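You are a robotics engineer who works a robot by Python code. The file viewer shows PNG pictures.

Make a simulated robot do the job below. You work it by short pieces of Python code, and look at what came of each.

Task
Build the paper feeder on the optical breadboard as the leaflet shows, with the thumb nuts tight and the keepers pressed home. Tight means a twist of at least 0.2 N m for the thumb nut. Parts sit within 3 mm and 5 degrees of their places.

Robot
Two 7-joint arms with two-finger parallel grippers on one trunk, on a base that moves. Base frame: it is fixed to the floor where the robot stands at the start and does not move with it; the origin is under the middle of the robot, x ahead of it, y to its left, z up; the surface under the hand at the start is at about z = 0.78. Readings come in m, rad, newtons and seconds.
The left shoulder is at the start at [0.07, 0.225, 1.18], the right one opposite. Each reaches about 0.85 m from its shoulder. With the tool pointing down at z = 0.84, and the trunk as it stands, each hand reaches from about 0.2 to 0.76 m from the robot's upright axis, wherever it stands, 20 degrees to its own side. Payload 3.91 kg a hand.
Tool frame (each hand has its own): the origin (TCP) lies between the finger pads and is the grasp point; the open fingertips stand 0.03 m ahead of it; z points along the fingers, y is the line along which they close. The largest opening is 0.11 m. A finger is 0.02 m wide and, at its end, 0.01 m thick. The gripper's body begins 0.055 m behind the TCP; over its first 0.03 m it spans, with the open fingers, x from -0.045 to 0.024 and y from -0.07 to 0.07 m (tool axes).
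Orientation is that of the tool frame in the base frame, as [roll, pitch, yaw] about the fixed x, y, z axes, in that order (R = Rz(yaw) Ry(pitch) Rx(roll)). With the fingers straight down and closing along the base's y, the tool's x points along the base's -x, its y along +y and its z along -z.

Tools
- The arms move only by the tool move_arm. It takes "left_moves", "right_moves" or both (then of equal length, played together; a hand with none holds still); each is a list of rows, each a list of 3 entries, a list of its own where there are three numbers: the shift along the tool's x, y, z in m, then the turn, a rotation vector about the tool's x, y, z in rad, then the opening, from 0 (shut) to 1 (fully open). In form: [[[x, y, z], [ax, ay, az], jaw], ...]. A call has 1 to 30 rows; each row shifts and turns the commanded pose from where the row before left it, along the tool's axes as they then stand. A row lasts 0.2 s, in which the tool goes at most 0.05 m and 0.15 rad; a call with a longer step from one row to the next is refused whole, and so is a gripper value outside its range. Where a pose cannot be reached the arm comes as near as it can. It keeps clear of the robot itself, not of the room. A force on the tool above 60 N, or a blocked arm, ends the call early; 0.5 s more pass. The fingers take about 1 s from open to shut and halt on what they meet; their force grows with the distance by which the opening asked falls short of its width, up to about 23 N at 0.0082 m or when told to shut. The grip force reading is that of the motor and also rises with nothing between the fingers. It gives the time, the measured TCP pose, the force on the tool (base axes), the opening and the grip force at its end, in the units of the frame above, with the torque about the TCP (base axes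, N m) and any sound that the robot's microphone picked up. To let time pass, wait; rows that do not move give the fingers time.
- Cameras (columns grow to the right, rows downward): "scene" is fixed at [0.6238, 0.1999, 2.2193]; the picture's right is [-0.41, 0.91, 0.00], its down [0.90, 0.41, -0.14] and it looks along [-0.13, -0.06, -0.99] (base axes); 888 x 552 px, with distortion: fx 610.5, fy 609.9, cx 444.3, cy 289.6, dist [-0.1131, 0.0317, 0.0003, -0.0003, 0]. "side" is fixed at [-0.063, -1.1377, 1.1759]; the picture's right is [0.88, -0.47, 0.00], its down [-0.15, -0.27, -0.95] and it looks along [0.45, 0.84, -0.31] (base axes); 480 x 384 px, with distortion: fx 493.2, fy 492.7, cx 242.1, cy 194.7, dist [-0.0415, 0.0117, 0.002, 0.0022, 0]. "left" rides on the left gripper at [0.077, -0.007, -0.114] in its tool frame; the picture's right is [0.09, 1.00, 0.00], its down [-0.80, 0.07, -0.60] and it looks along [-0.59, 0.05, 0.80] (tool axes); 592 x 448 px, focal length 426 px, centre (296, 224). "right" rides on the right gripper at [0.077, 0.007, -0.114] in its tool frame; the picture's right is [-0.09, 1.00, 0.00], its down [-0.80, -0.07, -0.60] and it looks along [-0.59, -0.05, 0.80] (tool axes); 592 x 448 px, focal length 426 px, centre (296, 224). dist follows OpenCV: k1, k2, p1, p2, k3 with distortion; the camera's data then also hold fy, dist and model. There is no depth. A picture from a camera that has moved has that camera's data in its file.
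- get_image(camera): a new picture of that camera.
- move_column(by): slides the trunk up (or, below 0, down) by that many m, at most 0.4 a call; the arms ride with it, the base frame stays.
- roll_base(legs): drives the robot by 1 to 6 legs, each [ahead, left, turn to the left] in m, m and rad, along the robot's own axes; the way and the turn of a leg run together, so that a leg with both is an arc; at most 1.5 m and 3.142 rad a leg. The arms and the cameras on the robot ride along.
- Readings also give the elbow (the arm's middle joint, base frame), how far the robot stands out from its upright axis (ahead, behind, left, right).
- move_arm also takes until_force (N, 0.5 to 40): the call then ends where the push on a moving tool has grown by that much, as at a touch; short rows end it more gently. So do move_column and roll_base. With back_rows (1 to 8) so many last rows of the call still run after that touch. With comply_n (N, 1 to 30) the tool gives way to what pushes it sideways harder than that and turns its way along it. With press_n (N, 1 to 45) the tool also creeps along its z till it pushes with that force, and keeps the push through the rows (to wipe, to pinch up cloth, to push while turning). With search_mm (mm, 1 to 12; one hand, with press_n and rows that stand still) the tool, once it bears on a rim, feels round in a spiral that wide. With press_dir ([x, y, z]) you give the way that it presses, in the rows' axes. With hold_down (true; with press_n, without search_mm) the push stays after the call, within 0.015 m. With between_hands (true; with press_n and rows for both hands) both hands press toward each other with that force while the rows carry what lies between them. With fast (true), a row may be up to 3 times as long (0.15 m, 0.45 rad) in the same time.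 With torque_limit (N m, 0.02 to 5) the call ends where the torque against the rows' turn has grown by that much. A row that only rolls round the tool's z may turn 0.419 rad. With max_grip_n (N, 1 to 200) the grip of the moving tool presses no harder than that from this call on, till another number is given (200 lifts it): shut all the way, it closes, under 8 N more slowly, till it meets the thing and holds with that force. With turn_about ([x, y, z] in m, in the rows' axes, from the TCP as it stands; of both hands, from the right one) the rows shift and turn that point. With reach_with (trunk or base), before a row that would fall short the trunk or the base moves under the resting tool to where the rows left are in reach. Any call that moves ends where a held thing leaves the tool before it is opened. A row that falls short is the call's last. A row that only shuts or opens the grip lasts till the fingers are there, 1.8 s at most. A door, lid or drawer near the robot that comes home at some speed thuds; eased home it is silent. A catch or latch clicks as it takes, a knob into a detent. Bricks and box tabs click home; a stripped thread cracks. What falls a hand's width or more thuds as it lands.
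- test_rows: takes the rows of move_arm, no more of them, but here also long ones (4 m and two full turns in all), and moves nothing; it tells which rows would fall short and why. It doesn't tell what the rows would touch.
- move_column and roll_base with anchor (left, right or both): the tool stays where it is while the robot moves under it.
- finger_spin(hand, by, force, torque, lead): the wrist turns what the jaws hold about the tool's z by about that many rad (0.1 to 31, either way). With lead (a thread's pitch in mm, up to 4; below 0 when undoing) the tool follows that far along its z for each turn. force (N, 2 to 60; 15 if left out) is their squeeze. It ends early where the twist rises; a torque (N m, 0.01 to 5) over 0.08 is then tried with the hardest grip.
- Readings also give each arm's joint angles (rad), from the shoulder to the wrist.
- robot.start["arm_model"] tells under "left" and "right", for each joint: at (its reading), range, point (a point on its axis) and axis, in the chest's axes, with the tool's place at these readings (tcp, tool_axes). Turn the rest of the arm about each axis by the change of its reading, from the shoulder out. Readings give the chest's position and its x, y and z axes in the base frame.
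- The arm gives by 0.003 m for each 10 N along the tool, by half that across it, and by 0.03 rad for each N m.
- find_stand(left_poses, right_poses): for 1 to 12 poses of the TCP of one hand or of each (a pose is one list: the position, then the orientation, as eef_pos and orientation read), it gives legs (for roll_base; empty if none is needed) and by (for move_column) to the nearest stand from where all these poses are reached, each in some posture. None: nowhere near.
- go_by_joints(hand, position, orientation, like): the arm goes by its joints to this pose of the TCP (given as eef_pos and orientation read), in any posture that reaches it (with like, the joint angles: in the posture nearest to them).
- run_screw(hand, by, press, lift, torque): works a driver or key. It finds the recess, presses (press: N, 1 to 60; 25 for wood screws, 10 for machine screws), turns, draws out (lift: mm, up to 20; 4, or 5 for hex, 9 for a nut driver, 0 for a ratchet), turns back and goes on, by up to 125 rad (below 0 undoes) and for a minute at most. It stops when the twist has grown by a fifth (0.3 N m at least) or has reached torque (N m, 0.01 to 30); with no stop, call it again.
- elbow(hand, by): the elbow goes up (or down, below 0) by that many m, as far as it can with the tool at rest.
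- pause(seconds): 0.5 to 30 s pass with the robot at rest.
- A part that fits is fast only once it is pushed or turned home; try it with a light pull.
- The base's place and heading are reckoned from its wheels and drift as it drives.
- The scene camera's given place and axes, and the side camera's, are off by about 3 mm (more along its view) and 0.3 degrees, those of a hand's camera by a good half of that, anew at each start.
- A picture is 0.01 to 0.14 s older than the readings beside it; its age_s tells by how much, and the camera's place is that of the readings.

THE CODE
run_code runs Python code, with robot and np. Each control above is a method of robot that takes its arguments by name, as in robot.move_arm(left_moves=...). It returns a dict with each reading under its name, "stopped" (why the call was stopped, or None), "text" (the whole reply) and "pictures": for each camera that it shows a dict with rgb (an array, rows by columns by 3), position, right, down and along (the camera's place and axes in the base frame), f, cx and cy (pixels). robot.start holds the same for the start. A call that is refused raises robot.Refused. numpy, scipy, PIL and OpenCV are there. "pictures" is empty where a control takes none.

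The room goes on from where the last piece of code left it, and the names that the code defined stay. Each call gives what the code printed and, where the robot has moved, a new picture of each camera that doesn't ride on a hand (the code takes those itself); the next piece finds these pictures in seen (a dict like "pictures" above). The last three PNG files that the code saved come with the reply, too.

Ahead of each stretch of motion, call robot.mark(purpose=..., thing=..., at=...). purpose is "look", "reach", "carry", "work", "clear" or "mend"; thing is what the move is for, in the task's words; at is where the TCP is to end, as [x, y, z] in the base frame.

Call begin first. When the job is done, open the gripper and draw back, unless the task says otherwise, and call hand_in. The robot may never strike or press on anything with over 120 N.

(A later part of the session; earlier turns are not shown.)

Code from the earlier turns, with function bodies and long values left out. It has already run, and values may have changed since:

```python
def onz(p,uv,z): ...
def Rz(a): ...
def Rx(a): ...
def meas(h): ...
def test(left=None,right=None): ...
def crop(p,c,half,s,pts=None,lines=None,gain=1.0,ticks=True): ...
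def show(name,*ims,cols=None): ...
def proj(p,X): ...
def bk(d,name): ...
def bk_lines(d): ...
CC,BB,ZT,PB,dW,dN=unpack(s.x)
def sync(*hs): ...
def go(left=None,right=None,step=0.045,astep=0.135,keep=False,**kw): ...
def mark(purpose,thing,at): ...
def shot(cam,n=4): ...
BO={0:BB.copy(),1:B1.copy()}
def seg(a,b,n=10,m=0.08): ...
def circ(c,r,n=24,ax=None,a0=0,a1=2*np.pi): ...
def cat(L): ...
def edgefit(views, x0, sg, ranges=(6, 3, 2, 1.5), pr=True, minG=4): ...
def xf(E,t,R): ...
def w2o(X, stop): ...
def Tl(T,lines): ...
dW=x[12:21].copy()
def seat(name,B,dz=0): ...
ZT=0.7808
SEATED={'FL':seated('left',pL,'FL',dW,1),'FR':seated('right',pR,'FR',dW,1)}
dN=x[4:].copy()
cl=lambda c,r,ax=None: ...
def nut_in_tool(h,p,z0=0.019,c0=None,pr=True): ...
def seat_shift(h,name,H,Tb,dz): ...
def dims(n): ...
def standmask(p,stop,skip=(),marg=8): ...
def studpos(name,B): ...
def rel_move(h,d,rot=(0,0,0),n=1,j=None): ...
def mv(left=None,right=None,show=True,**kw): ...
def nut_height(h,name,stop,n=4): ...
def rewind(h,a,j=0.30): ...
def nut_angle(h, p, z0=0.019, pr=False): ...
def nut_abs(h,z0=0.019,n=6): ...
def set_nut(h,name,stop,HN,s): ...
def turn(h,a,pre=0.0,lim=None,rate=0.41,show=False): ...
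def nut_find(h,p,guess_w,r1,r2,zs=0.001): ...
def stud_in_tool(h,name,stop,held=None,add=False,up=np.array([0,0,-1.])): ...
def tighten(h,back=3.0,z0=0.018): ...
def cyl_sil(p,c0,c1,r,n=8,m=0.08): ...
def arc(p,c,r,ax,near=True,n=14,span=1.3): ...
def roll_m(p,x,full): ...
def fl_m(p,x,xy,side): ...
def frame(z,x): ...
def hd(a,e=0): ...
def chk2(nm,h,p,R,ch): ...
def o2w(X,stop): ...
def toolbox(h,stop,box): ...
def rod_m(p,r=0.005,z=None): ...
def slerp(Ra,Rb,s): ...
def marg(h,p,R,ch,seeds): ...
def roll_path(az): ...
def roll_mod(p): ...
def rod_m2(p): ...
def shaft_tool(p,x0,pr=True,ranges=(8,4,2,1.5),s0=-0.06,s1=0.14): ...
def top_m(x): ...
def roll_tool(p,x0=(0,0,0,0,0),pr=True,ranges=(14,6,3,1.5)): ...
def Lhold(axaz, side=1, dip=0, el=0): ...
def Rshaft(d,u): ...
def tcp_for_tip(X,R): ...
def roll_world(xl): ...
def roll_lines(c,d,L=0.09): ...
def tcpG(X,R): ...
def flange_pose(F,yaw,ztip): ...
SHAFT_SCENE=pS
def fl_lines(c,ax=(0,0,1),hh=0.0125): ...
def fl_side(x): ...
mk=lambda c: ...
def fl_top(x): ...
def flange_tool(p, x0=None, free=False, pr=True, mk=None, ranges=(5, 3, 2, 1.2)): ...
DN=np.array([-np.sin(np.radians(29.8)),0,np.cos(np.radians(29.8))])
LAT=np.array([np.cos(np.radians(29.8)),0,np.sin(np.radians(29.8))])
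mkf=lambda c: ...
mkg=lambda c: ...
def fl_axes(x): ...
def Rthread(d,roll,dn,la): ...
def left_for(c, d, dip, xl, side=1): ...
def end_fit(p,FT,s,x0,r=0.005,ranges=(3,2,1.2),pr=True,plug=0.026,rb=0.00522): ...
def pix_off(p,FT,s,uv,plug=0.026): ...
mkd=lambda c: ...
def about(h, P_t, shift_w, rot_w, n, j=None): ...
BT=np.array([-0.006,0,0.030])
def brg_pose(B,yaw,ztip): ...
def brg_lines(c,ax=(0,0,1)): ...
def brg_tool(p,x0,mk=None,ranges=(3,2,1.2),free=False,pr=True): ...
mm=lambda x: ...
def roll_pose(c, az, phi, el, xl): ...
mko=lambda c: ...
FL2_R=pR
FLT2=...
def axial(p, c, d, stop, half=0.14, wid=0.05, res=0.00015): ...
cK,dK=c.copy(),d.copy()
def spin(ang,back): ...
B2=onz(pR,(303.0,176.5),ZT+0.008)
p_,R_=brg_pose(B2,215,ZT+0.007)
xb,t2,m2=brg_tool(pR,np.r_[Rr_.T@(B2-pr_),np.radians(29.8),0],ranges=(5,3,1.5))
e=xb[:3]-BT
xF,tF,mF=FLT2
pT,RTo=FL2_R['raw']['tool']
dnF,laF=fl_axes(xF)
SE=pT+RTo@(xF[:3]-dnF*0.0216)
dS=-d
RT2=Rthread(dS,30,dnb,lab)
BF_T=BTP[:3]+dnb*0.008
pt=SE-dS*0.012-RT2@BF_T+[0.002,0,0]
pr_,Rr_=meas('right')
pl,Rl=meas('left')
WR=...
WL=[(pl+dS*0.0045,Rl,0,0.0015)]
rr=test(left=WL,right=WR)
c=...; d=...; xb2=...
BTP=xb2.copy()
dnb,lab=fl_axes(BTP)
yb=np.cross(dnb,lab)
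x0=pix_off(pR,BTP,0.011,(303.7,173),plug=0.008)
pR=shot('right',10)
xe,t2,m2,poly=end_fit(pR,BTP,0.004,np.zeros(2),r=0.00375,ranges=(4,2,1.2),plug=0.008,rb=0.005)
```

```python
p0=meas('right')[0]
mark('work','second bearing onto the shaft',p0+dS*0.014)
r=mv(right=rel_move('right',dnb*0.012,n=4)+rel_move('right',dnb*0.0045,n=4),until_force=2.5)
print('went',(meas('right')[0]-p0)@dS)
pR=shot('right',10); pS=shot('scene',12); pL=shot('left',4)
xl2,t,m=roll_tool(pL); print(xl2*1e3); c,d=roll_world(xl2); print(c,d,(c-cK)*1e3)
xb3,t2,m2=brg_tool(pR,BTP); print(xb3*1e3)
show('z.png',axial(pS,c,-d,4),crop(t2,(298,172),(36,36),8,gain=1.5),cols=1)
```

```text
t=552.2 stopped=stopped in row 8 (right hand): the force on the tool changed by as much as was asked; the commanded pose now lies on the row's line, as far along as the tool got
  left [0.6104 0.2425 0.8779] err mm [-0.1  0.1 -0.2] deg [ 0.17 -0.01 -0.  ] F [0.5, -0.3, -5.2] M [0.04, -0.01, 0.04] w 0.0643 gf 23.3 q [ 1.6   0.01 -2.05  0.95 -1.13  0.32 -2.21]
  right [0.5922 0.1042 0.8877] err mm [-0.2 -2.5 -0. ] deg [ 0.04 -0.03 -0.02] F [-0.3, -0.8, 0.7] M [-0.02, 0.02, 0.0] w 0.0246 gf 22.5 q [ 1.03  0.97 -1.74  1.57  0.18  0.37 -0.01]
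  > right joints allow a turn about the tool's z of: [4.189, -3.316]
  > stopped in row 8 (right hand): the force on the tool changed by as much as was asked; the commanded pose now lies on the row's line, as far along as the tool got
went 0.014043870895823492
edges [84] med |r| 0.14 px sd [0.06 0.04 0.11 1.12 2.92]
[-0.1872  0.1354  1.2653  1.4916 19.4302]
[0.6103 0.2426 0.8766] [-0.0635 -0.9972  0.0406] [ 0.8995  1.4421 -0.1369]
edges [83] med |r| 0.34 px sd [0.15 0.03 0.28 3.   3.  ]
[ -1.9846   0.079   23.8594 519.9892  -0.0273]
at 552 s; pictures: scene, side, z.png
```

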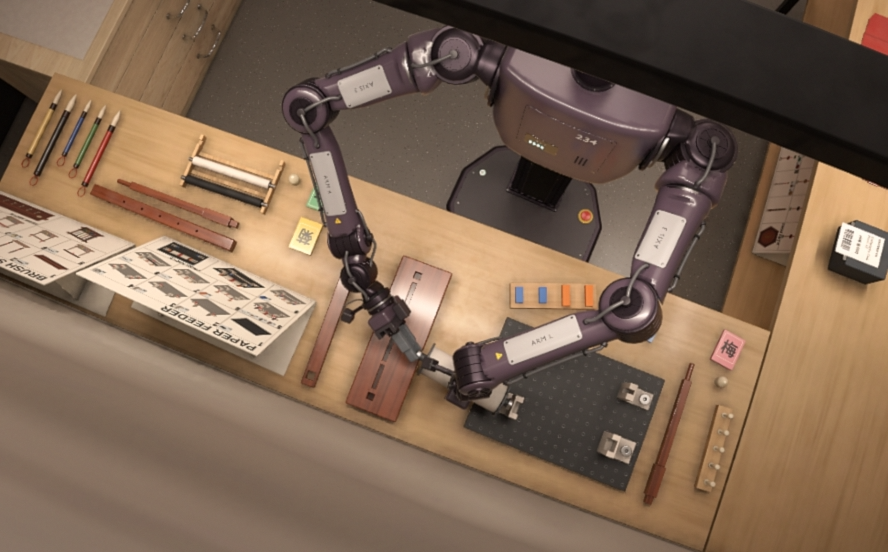

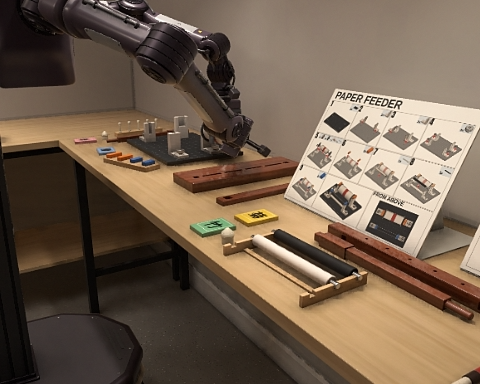

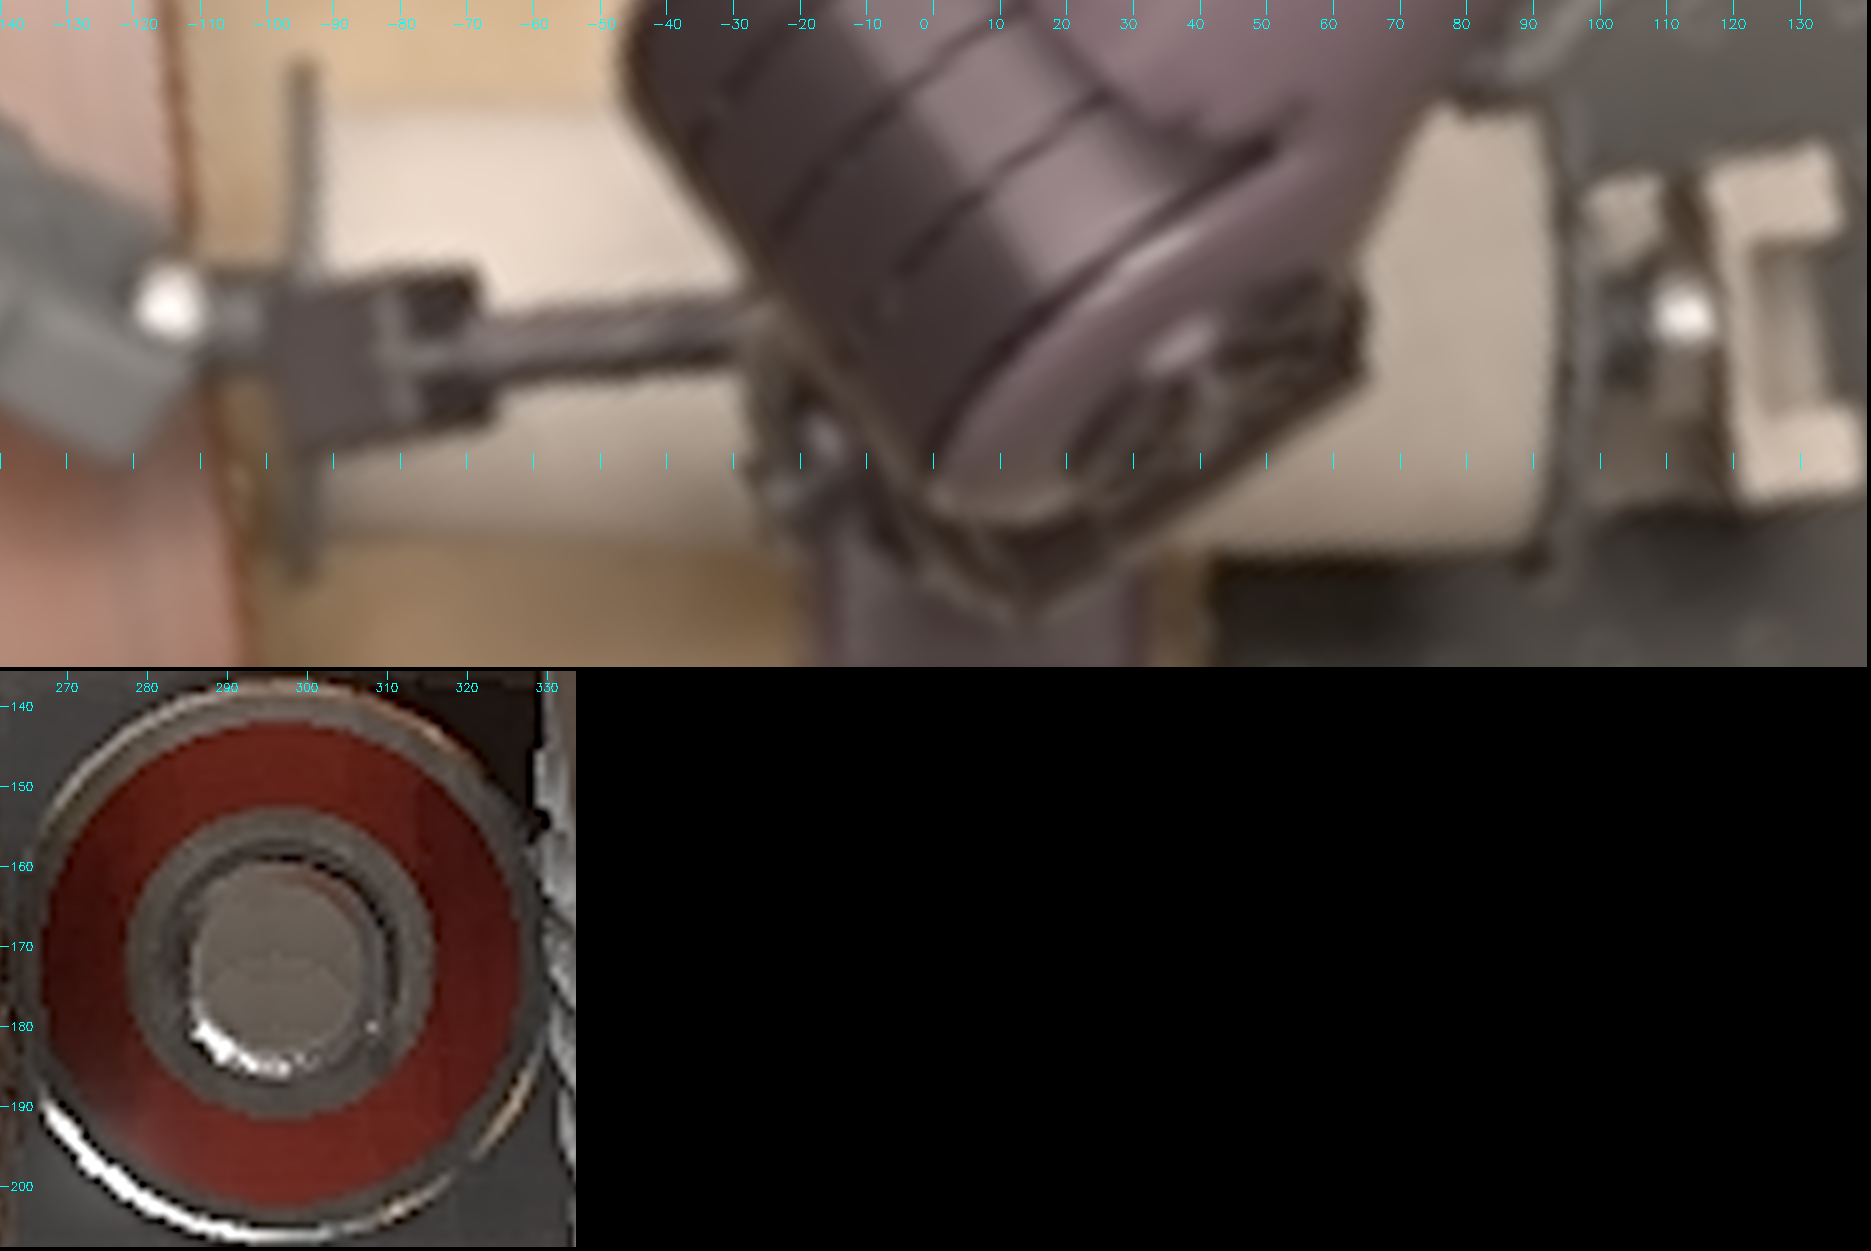

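```python
r=mv(right=[[list(dnb*0.0011),[0,0,0],0.0],[[0,0,0],[0,0,0],0.0]],show=False)
sync(); pr_,Rr_=meas('right'); dW_=Rr_@dnb
mark('clear','second bearing',pr_-dW_*0.04)
r=go(right=[(pr_,Rr_,0.36),(pr_,Rr_,0.40),(pr_,Rr_,0.40),(pr_-dW_*0.04,Rr_,0.45,0.018)])
pR=shot('right',8); pS=shot('scene',16); pL=shot('left',4)
xl2,t,m=roll_tool(pL); print(xl2*1e3); c,d=roll_world(xl2); print(c,d,(c-cK)*1e3)
ASM_S=pS
show('z.png',axial(pS,c,-d,4),crop(pR,(298,160),(100,90),3.5,gain=1.6),cols=1)
print(SEATED)
```

```text
t=554.9 stopped=None
  left [0.6104 0.243  0.8766] err mm [0.  0.1 0.1] deg [-0.23  0.07  0.05] F [0.5, 0.7, -5.1] M [-0.04, 0.0, -0.01] w 0.0643 gf 22.8 q [ 1.6   0.02 -2.05  0.95 -1.13  0.32 -2.21]
  right [0.5891 0.0672 0.8913] err mm [-0.4  2.5  1.8] deg [0.02 0.2  0.05] F [0.7, -0.1, -0.3] M [0.01, -0.02, -0.03] w 0.0497 gf 0.2 q [ 1.03  1.05 -1.73  1.56  0.17  0.44 -0.01]
  > right joints allow a turn about the tool's z of: [4.014, -3.316]
edges [84] med |r| 0.15 px sd [0.06 0.05 0.12 1.21 3.  ]
[-0.2357  0.1191  1.2687  2.248  20.3237]
[0.6103 0.2432 0.8753] [-0.0652 -0.9969  0.0437] [ 0.9186  1.9842 -1.4437]
{'FL': (array([0.05  , 0.1626, 0.0014]), array([[-0.0057, -1.    ,  0.0011],
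       [ 1.    , -0.0057, -0.0063],
       [ 0.0063,  0.0011,  1.    ]])), 'FR': (array([ 0.0504, -0.1626,  0.0004]), array([[ 0.0041,  1.    ,  0.0001],
       [-1.    ,  0.0041,  0.0006],
       [ 0.0006, -0.0001,  1.    ]]))}
at 555 s; pictures: scene, side, z.png
```

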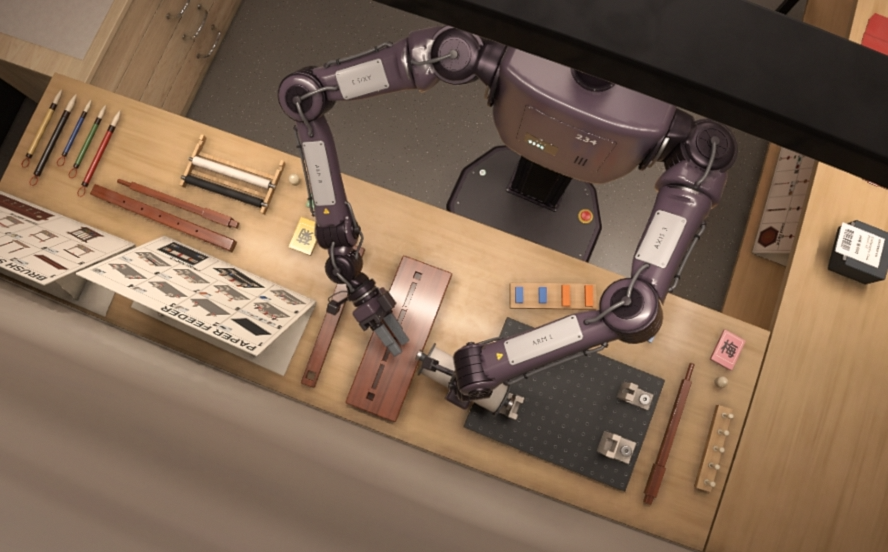

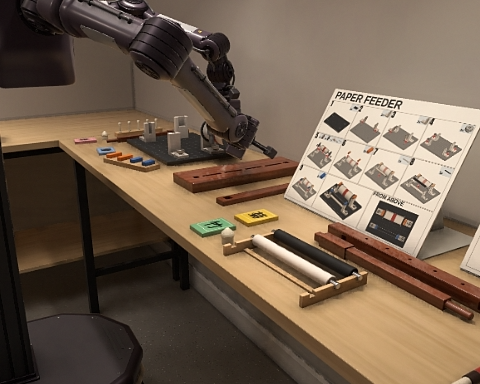

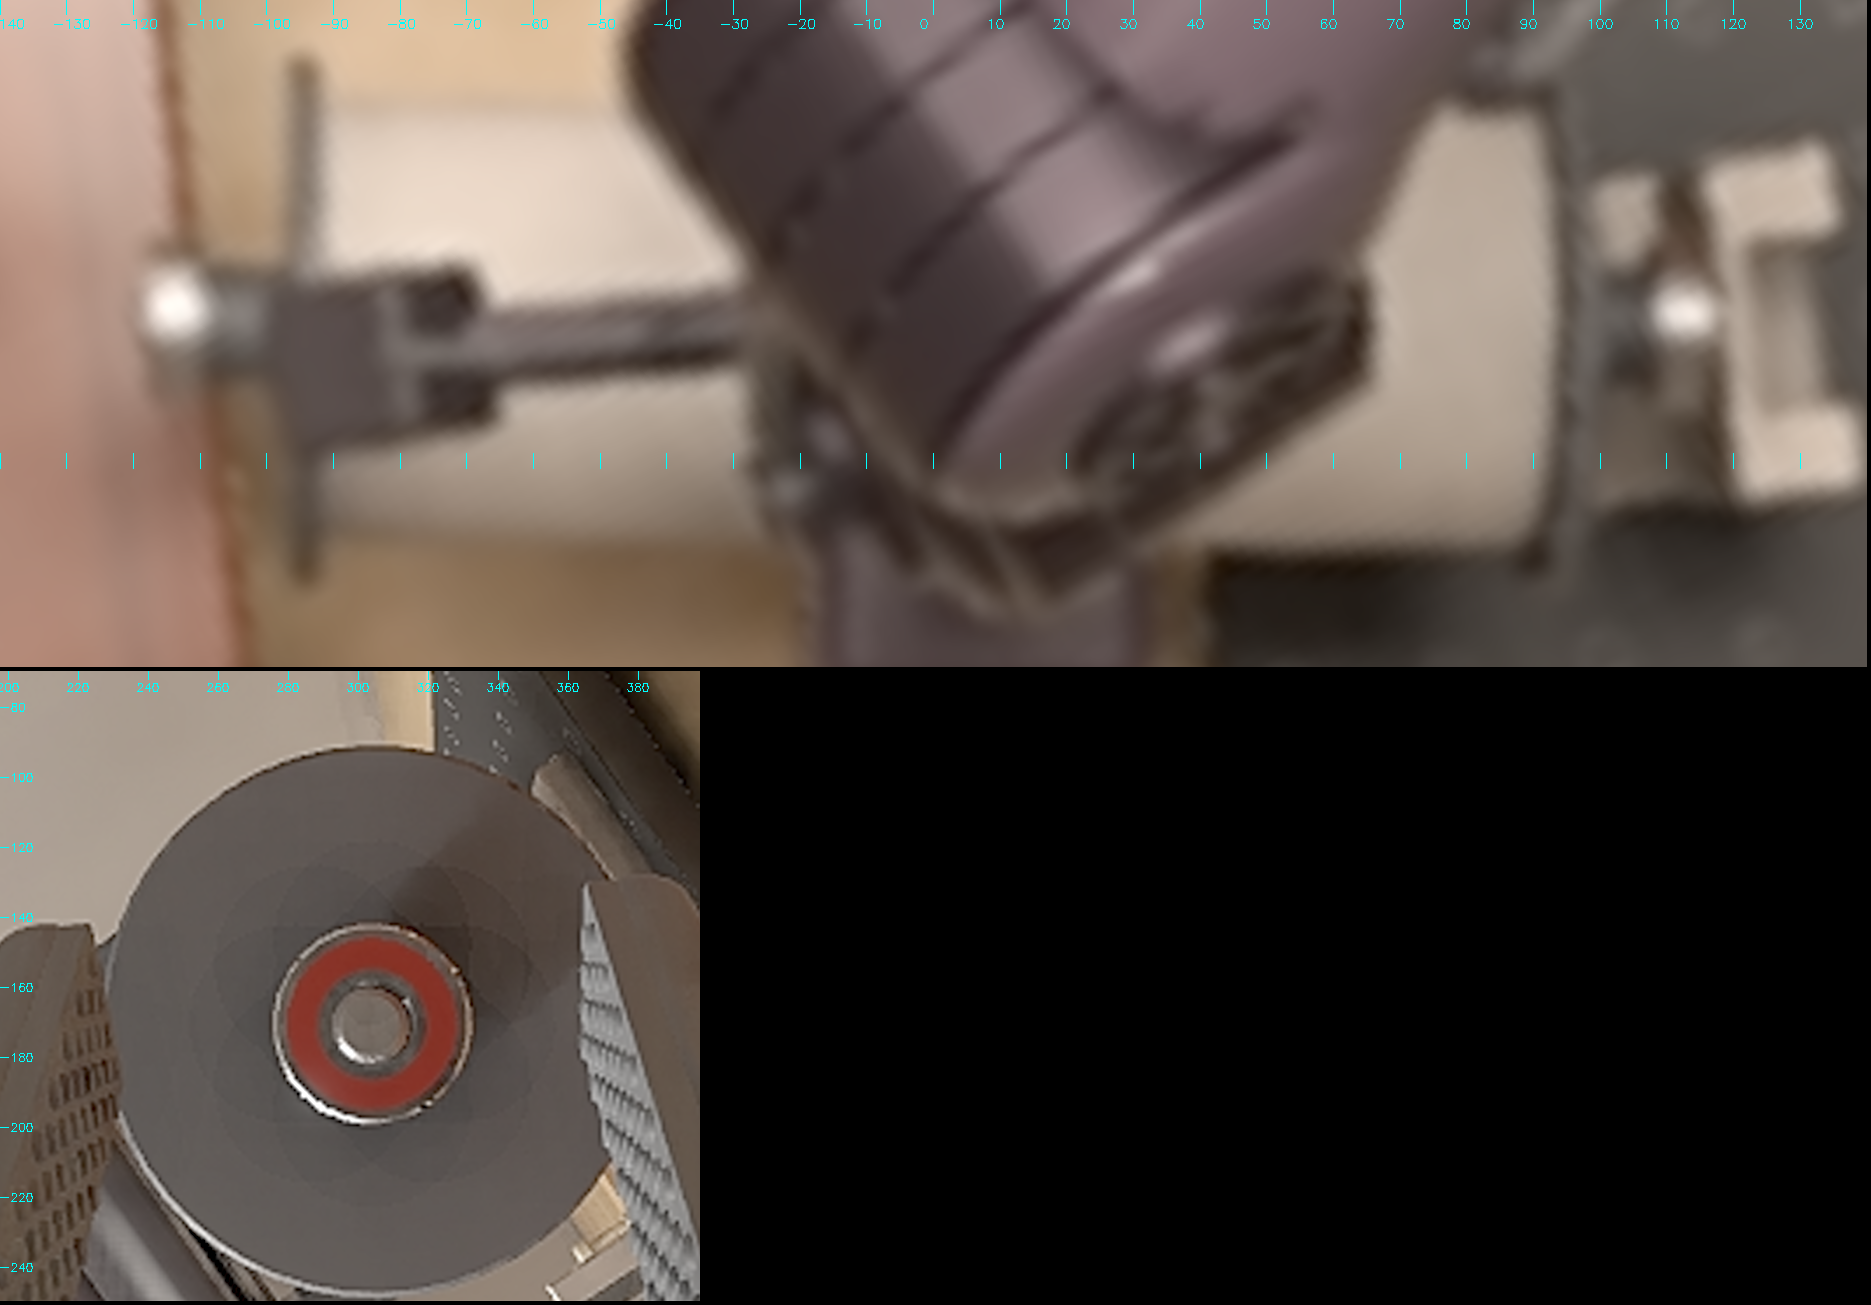

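```python
def top_edges(d):
    b=lambda n:bk(d,n)
    E_=[('to+','to-',16),('to+','ti+',7),('to-','ti-',7),('ti+','si+',5),('ti-','si-',5),('si+','sb+',6),('si-','sb-',6),('sb+','sb-',8)]
    return cat([seg(b(a),b(c_),n,0.15) for a,c_,n in E_])
def stand_scene(p,name,pr=True):
    d_=dW if name[0]=='F' else dN; T=seat(name,BB); Ed=top_edges(d_); piv=np.array([-d_[1]-d_[2]+d_[7],0,d_[5]])
    m=lambda x: xf((Ed[0]-piv,Ed[1]-piv),T[0]+T[1]@piv+[x[0],x[1],0],Rz(x[2])@T[1])
    x=edgefit([(p,m,None)],[0,0,0],[0.002,0.002,0.02],ranges=(1.5,1.2,1.0),pr=pr)
    return T[0]+T[1]@piv+[x[0],x[1],0],x,m
POCK={}; ims=[]
for nm,p in (('FL',SHAFT_SCENE),('FR',SHAFT_SCENE),('NL',SHAFT_SCENE),('NR',SHAFT_SCENE)):
    P_,x,m=stand_scene(p,nm); POCK[nm]=P_; print(nm,np.round(P_,4),np.round(x*1e3,2)); ims.append(crop(p,proj(p,P_),(18,18),13,pts=list(m(x)[0])))
for a,b_ in(('FL','FR'),('NL','NR')):
    v=POCK[a]-POCK[b_]; print(np.linalg.norm(v),np.degrees(np.arctan2(v[1],v[0])),(POCK[a]+POCK[b_])/2)
show('z.png',*ims)
CF=w2o((POCK['FL']+POCK['FR'])/2,4); v=POCK['FL']-POCK['FR']; AZF=np.degrees(np.arctan2(v[1],v[0])+BO[4][3]-BB[3]); print(CF,AZF)
xl=xl2.copy()
ZS=BO[4][2]+dW[8]+0.013; print('seated axis z',ZS)
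def over(z,dy=0): return roll_pose(np.r_[CF[:2],z]+hd(AZF)*dy,AZF-180,0,0,xl)
sync()
WL=[(*roll_pose(c+d*0.012+[0,0,0.004],-94,0,1.5,xl),0,0.006),(*roll_pose(np.array([0.612,0.235,0.935]),-91,0,0,xl),0,0.012),(*over(0.94,-0.02),0,0.02),(*over(0.925),0,0.01),(*over(0.903),0,0.008)]
rr=test(left=WL+[(*over(ZS),0)])
```

```text
edges [60] med |r| 0.19 px sd [ 0.24  0.2  11.77]
FL [0.6051 0.5998 0.8814] [ 0.41 -1.15  2.04]
edges [60] med |r| 0.18 px sd [ 0.19  0.22 12.36]
FR [0.615  0.363  0.8814] [ 0.41  0.53 -2.4 ]
edges [57] med |r| 0.12 px sd [ 0.18  0.17 13.28]
NL [0.4797 0.595  0.87  ] [-0.08 -0.81  4.97]
edges [60] med |r| 0.26 px sd [ 0.4   0.26 21.93]
NR [0.4896 0.3574 0.87  ] [-0.09  0.14 16.22]
0.23703528196186566 92.40996584166746 [0.61   0.4814 0.8814]
0.23788725647615577 92.40001725098688 [0.4847 0.4762 0.87  ]
[0.6126 0.4828 0.8813] 92.3574625817684
seated axis z 0.8587860433434615
every row is in reach
at 555 s; pictures: scene, side, z.png
```

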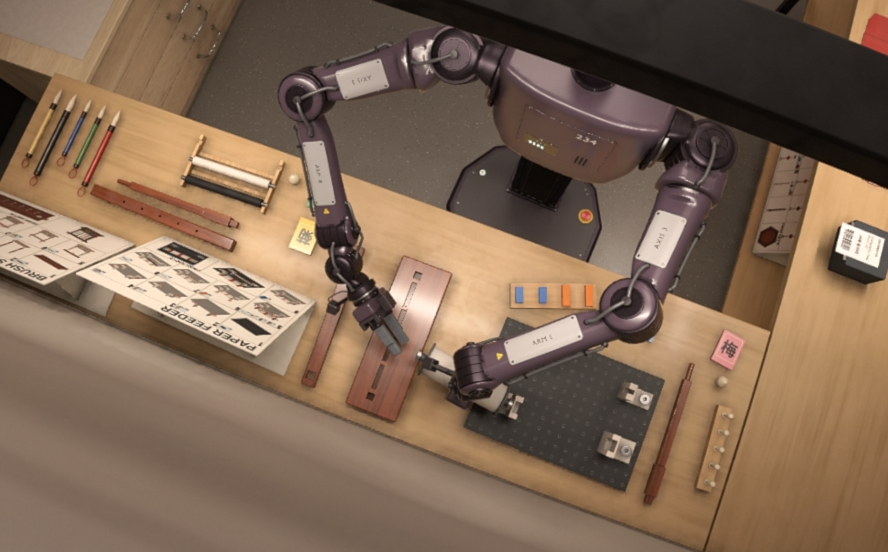

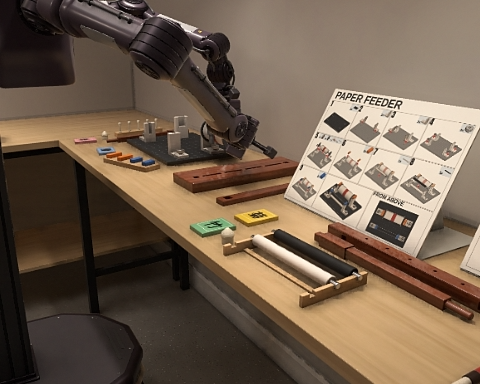

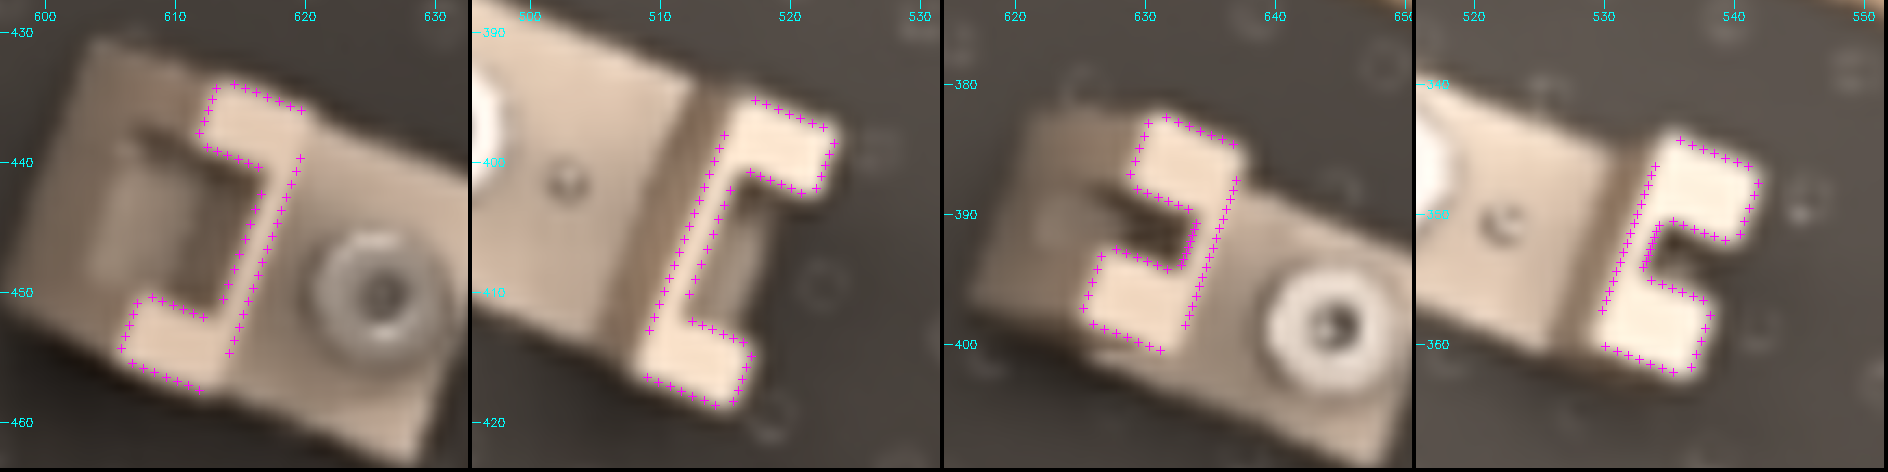

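```python
mark('carry','paper roll with shaft, flanges and bearings',over(ZS)[0])
r=go(left=WL)
pR=shot('right',10); pS=shot('scene',16); pL=shot('left',4); pD=shot('side',10)
xl2,t,m=roll_tool(pL); print(xl2*1e3); c,d=roll_world(xl2); print(c,d,(c-CF)*1e3, np.degrees(np.arctan2(-d[1],-d[0])))
def asm_lines(c,d):
    return [circ(c+d*s*a,rr,40,d)[0][list(range(40))+[0]] for s in(1,-1) for a,rr in((0.0945,0.0395),(0.1155,0.013))]
ims=[crop(pR,(298,165),(70,55),6,lines=Tl(seat('FR',BO[4]),bk_lines(dW))[1:2]+asm_lines(c,-d)[2:],gain=1.3),crop(pR,(298,165),(70,55),6,gain=1.3)]
show('z.png',axial(pS,c,-d,4),cols=1); show('z2.png',*ims)
```

```text
t=560.6 stopped=None
  left [0.6113 0.4845 0.9035] err mm [-1.5  1.9 -0.8] deg [ 0.06  0.26 -0.15] F [0.1, -0.3, -4.8] M [0.0, 0.0, 0.03] w 0.0643 gf 23.1 q [ 1.72  0.55 -2.12  1.21 -1.16  0.3  -2.43]
  right [0.5899 0.0671 0.8912] err mm [ 0.8 -0.1 -0.1] deg [-0.22 -0.12  0.05] F [-0.1, 0.4, 0.4] M [-0.04, 0.0, 0.0] w 0.0497 gf 0.1 q [ 1.03  1.05 -1.73  1.56  0.17  0.44 -0.01]
  > left joints allow a turn about the tool's z of: [0.698, -5.585]
edges [85] med |r| 0.11 px sd [0.06 0.04 0.11 1.05 2.84]
[ 0.1541  0.1047  1.218   1.1758 11.7981]
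[0.6112 0.4843 0.9023] [ 0.0396 -0.9992  0.0072] [-1.4364  1.5137 21.0152] 92.26698911162833
at 561 s; pictures: scene, side, z.png, z2.png
```

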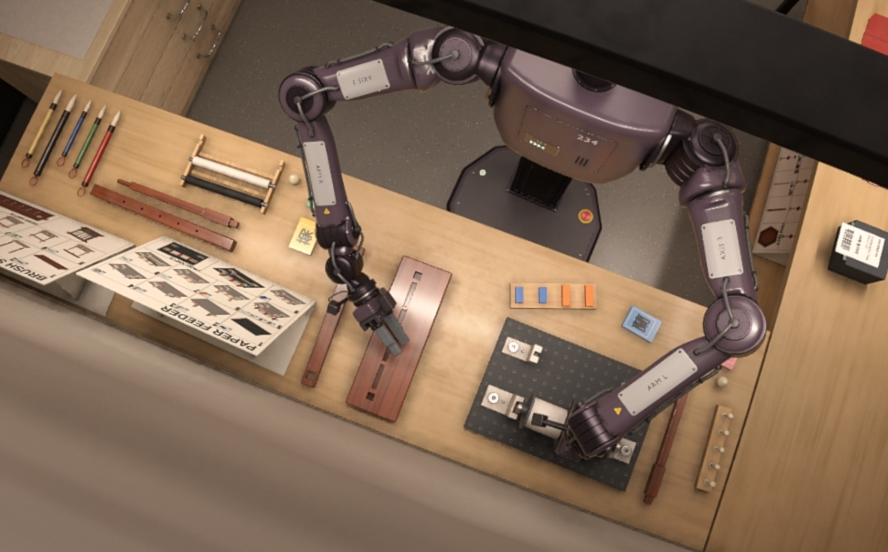

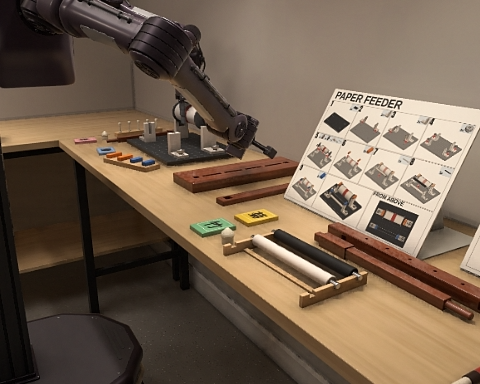

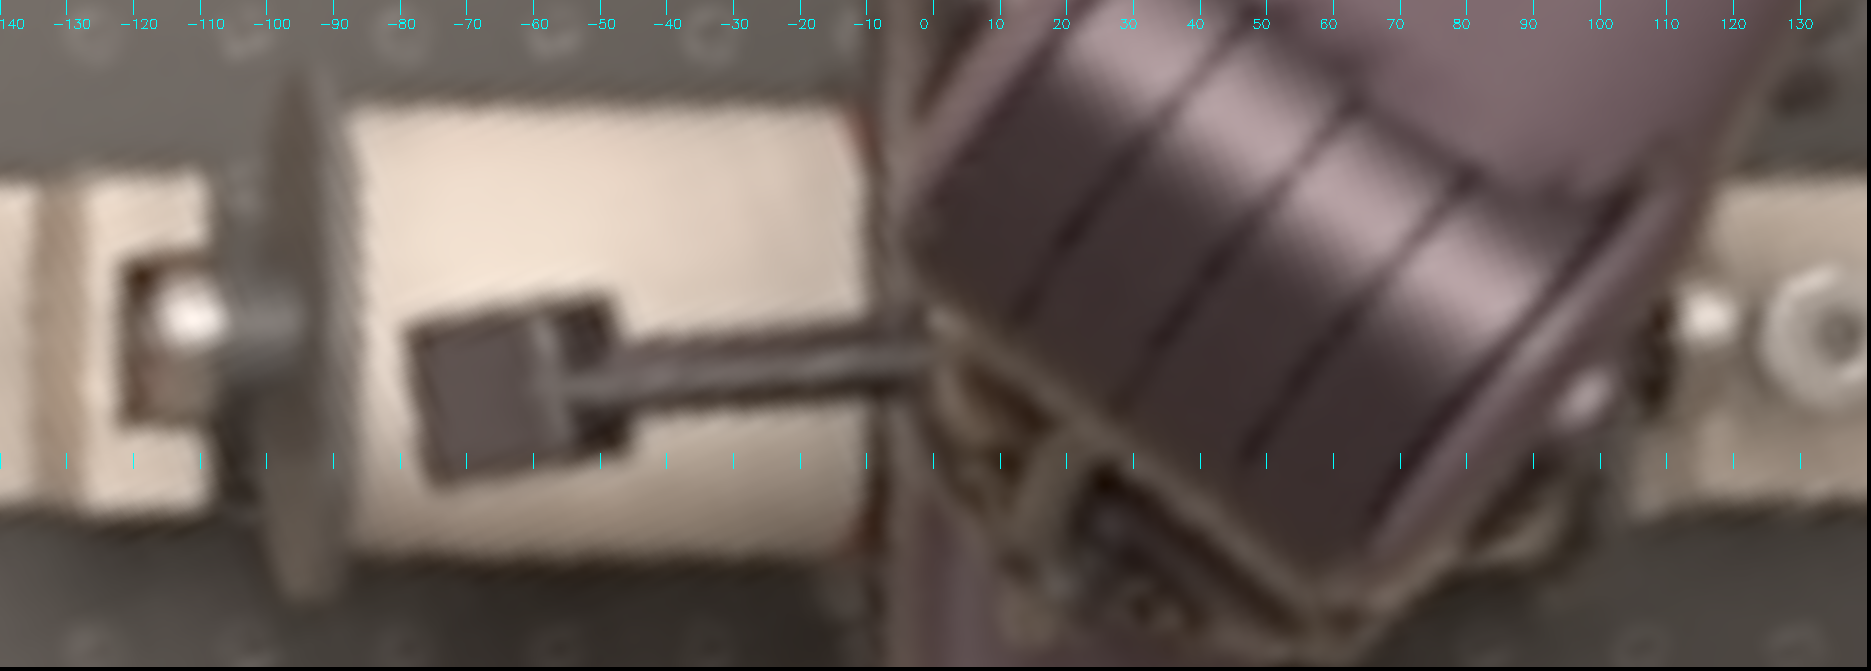

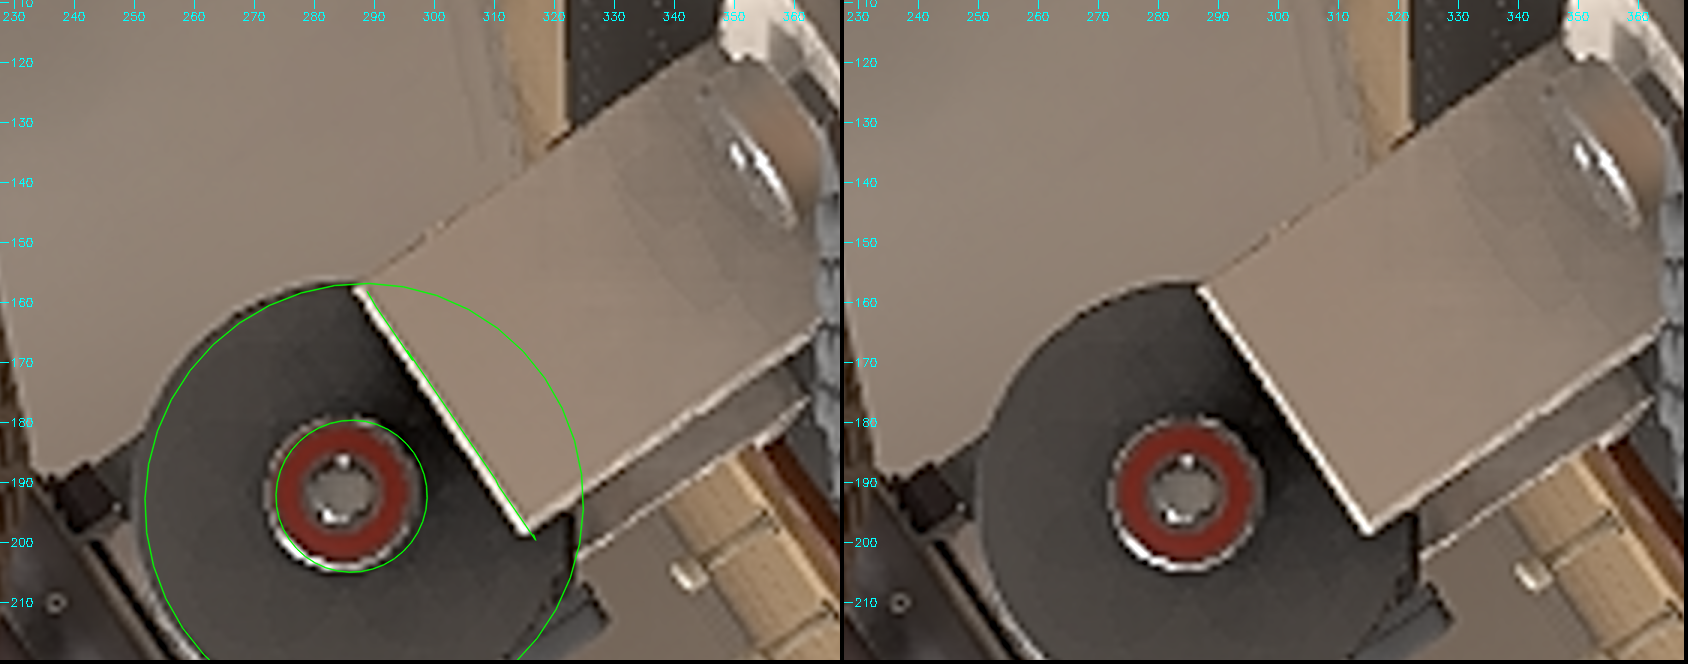

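```python
pl,Rl=meas('left')
rows=rel_move('left',Rl.T@np.array([0.0016,-0.0005,-0.006]),n=2)+rel_move('left',Rl.T@np.array([0,0,-0.020]),n=8)
r=mv(left=rows,until_force=3)
pR=shot('right',10); pS=shot('scene',16); pL=shot('left',4)
xl2,t,m=roll_tool(pL); print(xl2*1e3); c,d=roll_world(xl2); print(c,d,(c-CF)*1e3, np.degrees(np.arctan2(-d[1],-d[0])))
show('z.png',axial(pS,c,-d,4),crop(pR,(298,175),(70,55),5,gain=1.3),cols=1)
```

```text
t=562.9 stopped=None
  left [0.6135 0.4836 0.8786] err mm [ 0.6 -0.4  1.1] deg [ 0.   -0.    0.11] F [-1.4, 0.4, -4.3] M [0.01, 0.02, 0.06] w 0.0643 gf 23.1 q [ 1.67  0.52 -2.13  1.16 -1.12  0.29 -2.44]
  right [0.5899 0.067  0.8911] err mm [ 0.  -0.1 -0.1] deg [0. 0. 0.] F [-0.4, -0.2, -0.6] M [0.0, 0.03, 0.01] w 0.0497 gf 0.0 q [ 1.03  1.05 -1.73  1.56  0.17  0.44 -0.01]
  > left joints allow a turn about the tool's z of: [0.698, -5.585]
edges [84] med |r| 0.11 px sd [0.06 0.04 0.11 1.08 2.81]
[ 0.1548  0.0948  1.2034  1.2648 11.841 ]
[0.6134 0.4834 0.8774] [ 0.0415 -0.9991  0.0072] [ 0.7739  0.6135 -3.8703] 92.3764709525701
at 563 s; pictures: scene, side, z.png
```

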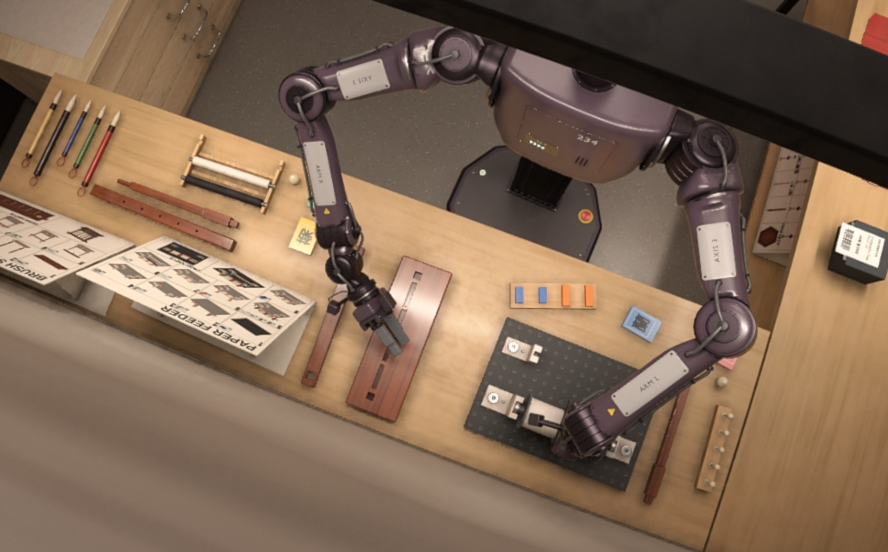

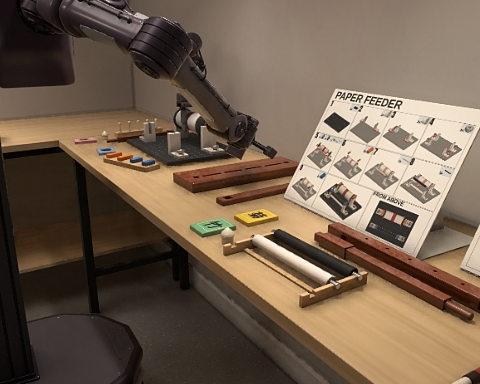

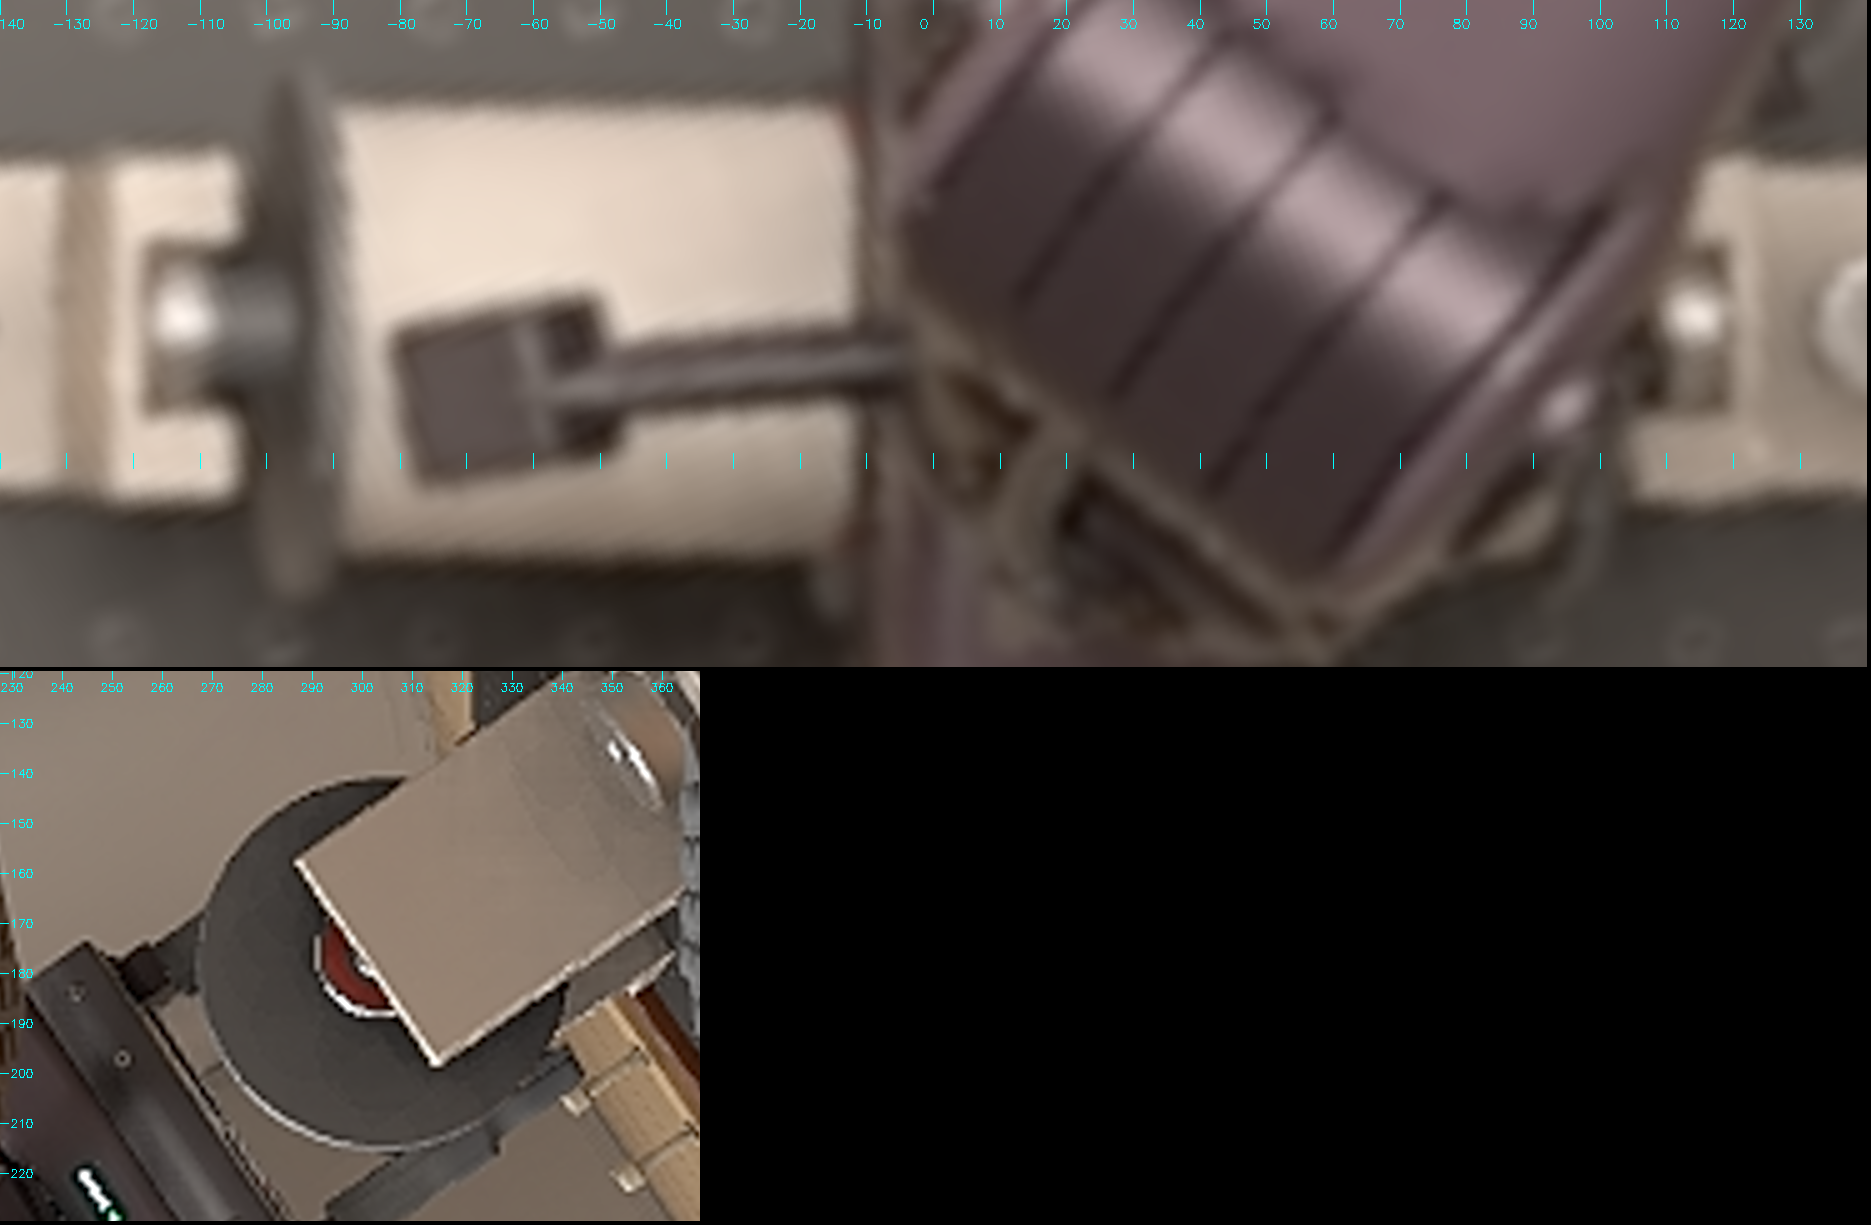

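```python
pl,Rl=meas('left')
rows=rel_move('left',Rl.T@np.array([-0.0006,0.0012,-0.009]),n=3)+rel_move('left',Rl.T@np.array([0,0,-0.015]),n=7)
r=mv(left=rows,until_force=4.5)
pR=shot('right',10); pS=shot('scene',16); pL=shot('left',4)
xl2,t,m=roll_tool(pL); print(xl2*1e3); c,d=roll_world(xl2); print(c,d,(c-CF)*1e3, np.degrees(np.arctan2(-d[1],-d[0])), c[2]-ZS)
show('z.png',axial(pS,c,-d,4),crop(pR,(298,175),(70,55),5,gain=1.3),cols=1)
```

```text
t=565.3 stopped=None
  left [0.614  0.4844 0.8569] err mm [ 1.1 -0.4  2.3] deg [0.11 0.   0.  ] F [-0.9, 0.7, -2.2] M [0.06, -0.01, 0.03] w 0.0643 gf 22.8 q [ 1.62  0.51 -2.14  1.12 -1.08  0.28 -2.44]
  right [0.5897 0.0669 0.8912] err mm [-0.2 -0.1  0.1] deg [ 0.08 -0.06 -0.05] F [1.0, 0.2, -0.1] M [0.04, 0.02, 0.0] w 0.0497 gf 0.1 q [ 1.03  1.05 -1.73  1.56  0.17  0.44 -0.01]
  > left joints allow a turn about the tool's z of: [0.698, -5.76]
edges [85] med |r| 0.11 px sd [0.06 0.04 0.12 1.07 2.83]
[ 0.2063  0.1005  1.2002  0.8589 11.3242]
[0.6139 0.4842 0.8557] [ 0.0419 -0.9991  0.0057] [  1.2704   1.3643 -25.5666] 92.3998624489104 -0.003082121521579051
at 565 s; pictures: scene, side, z.png
```

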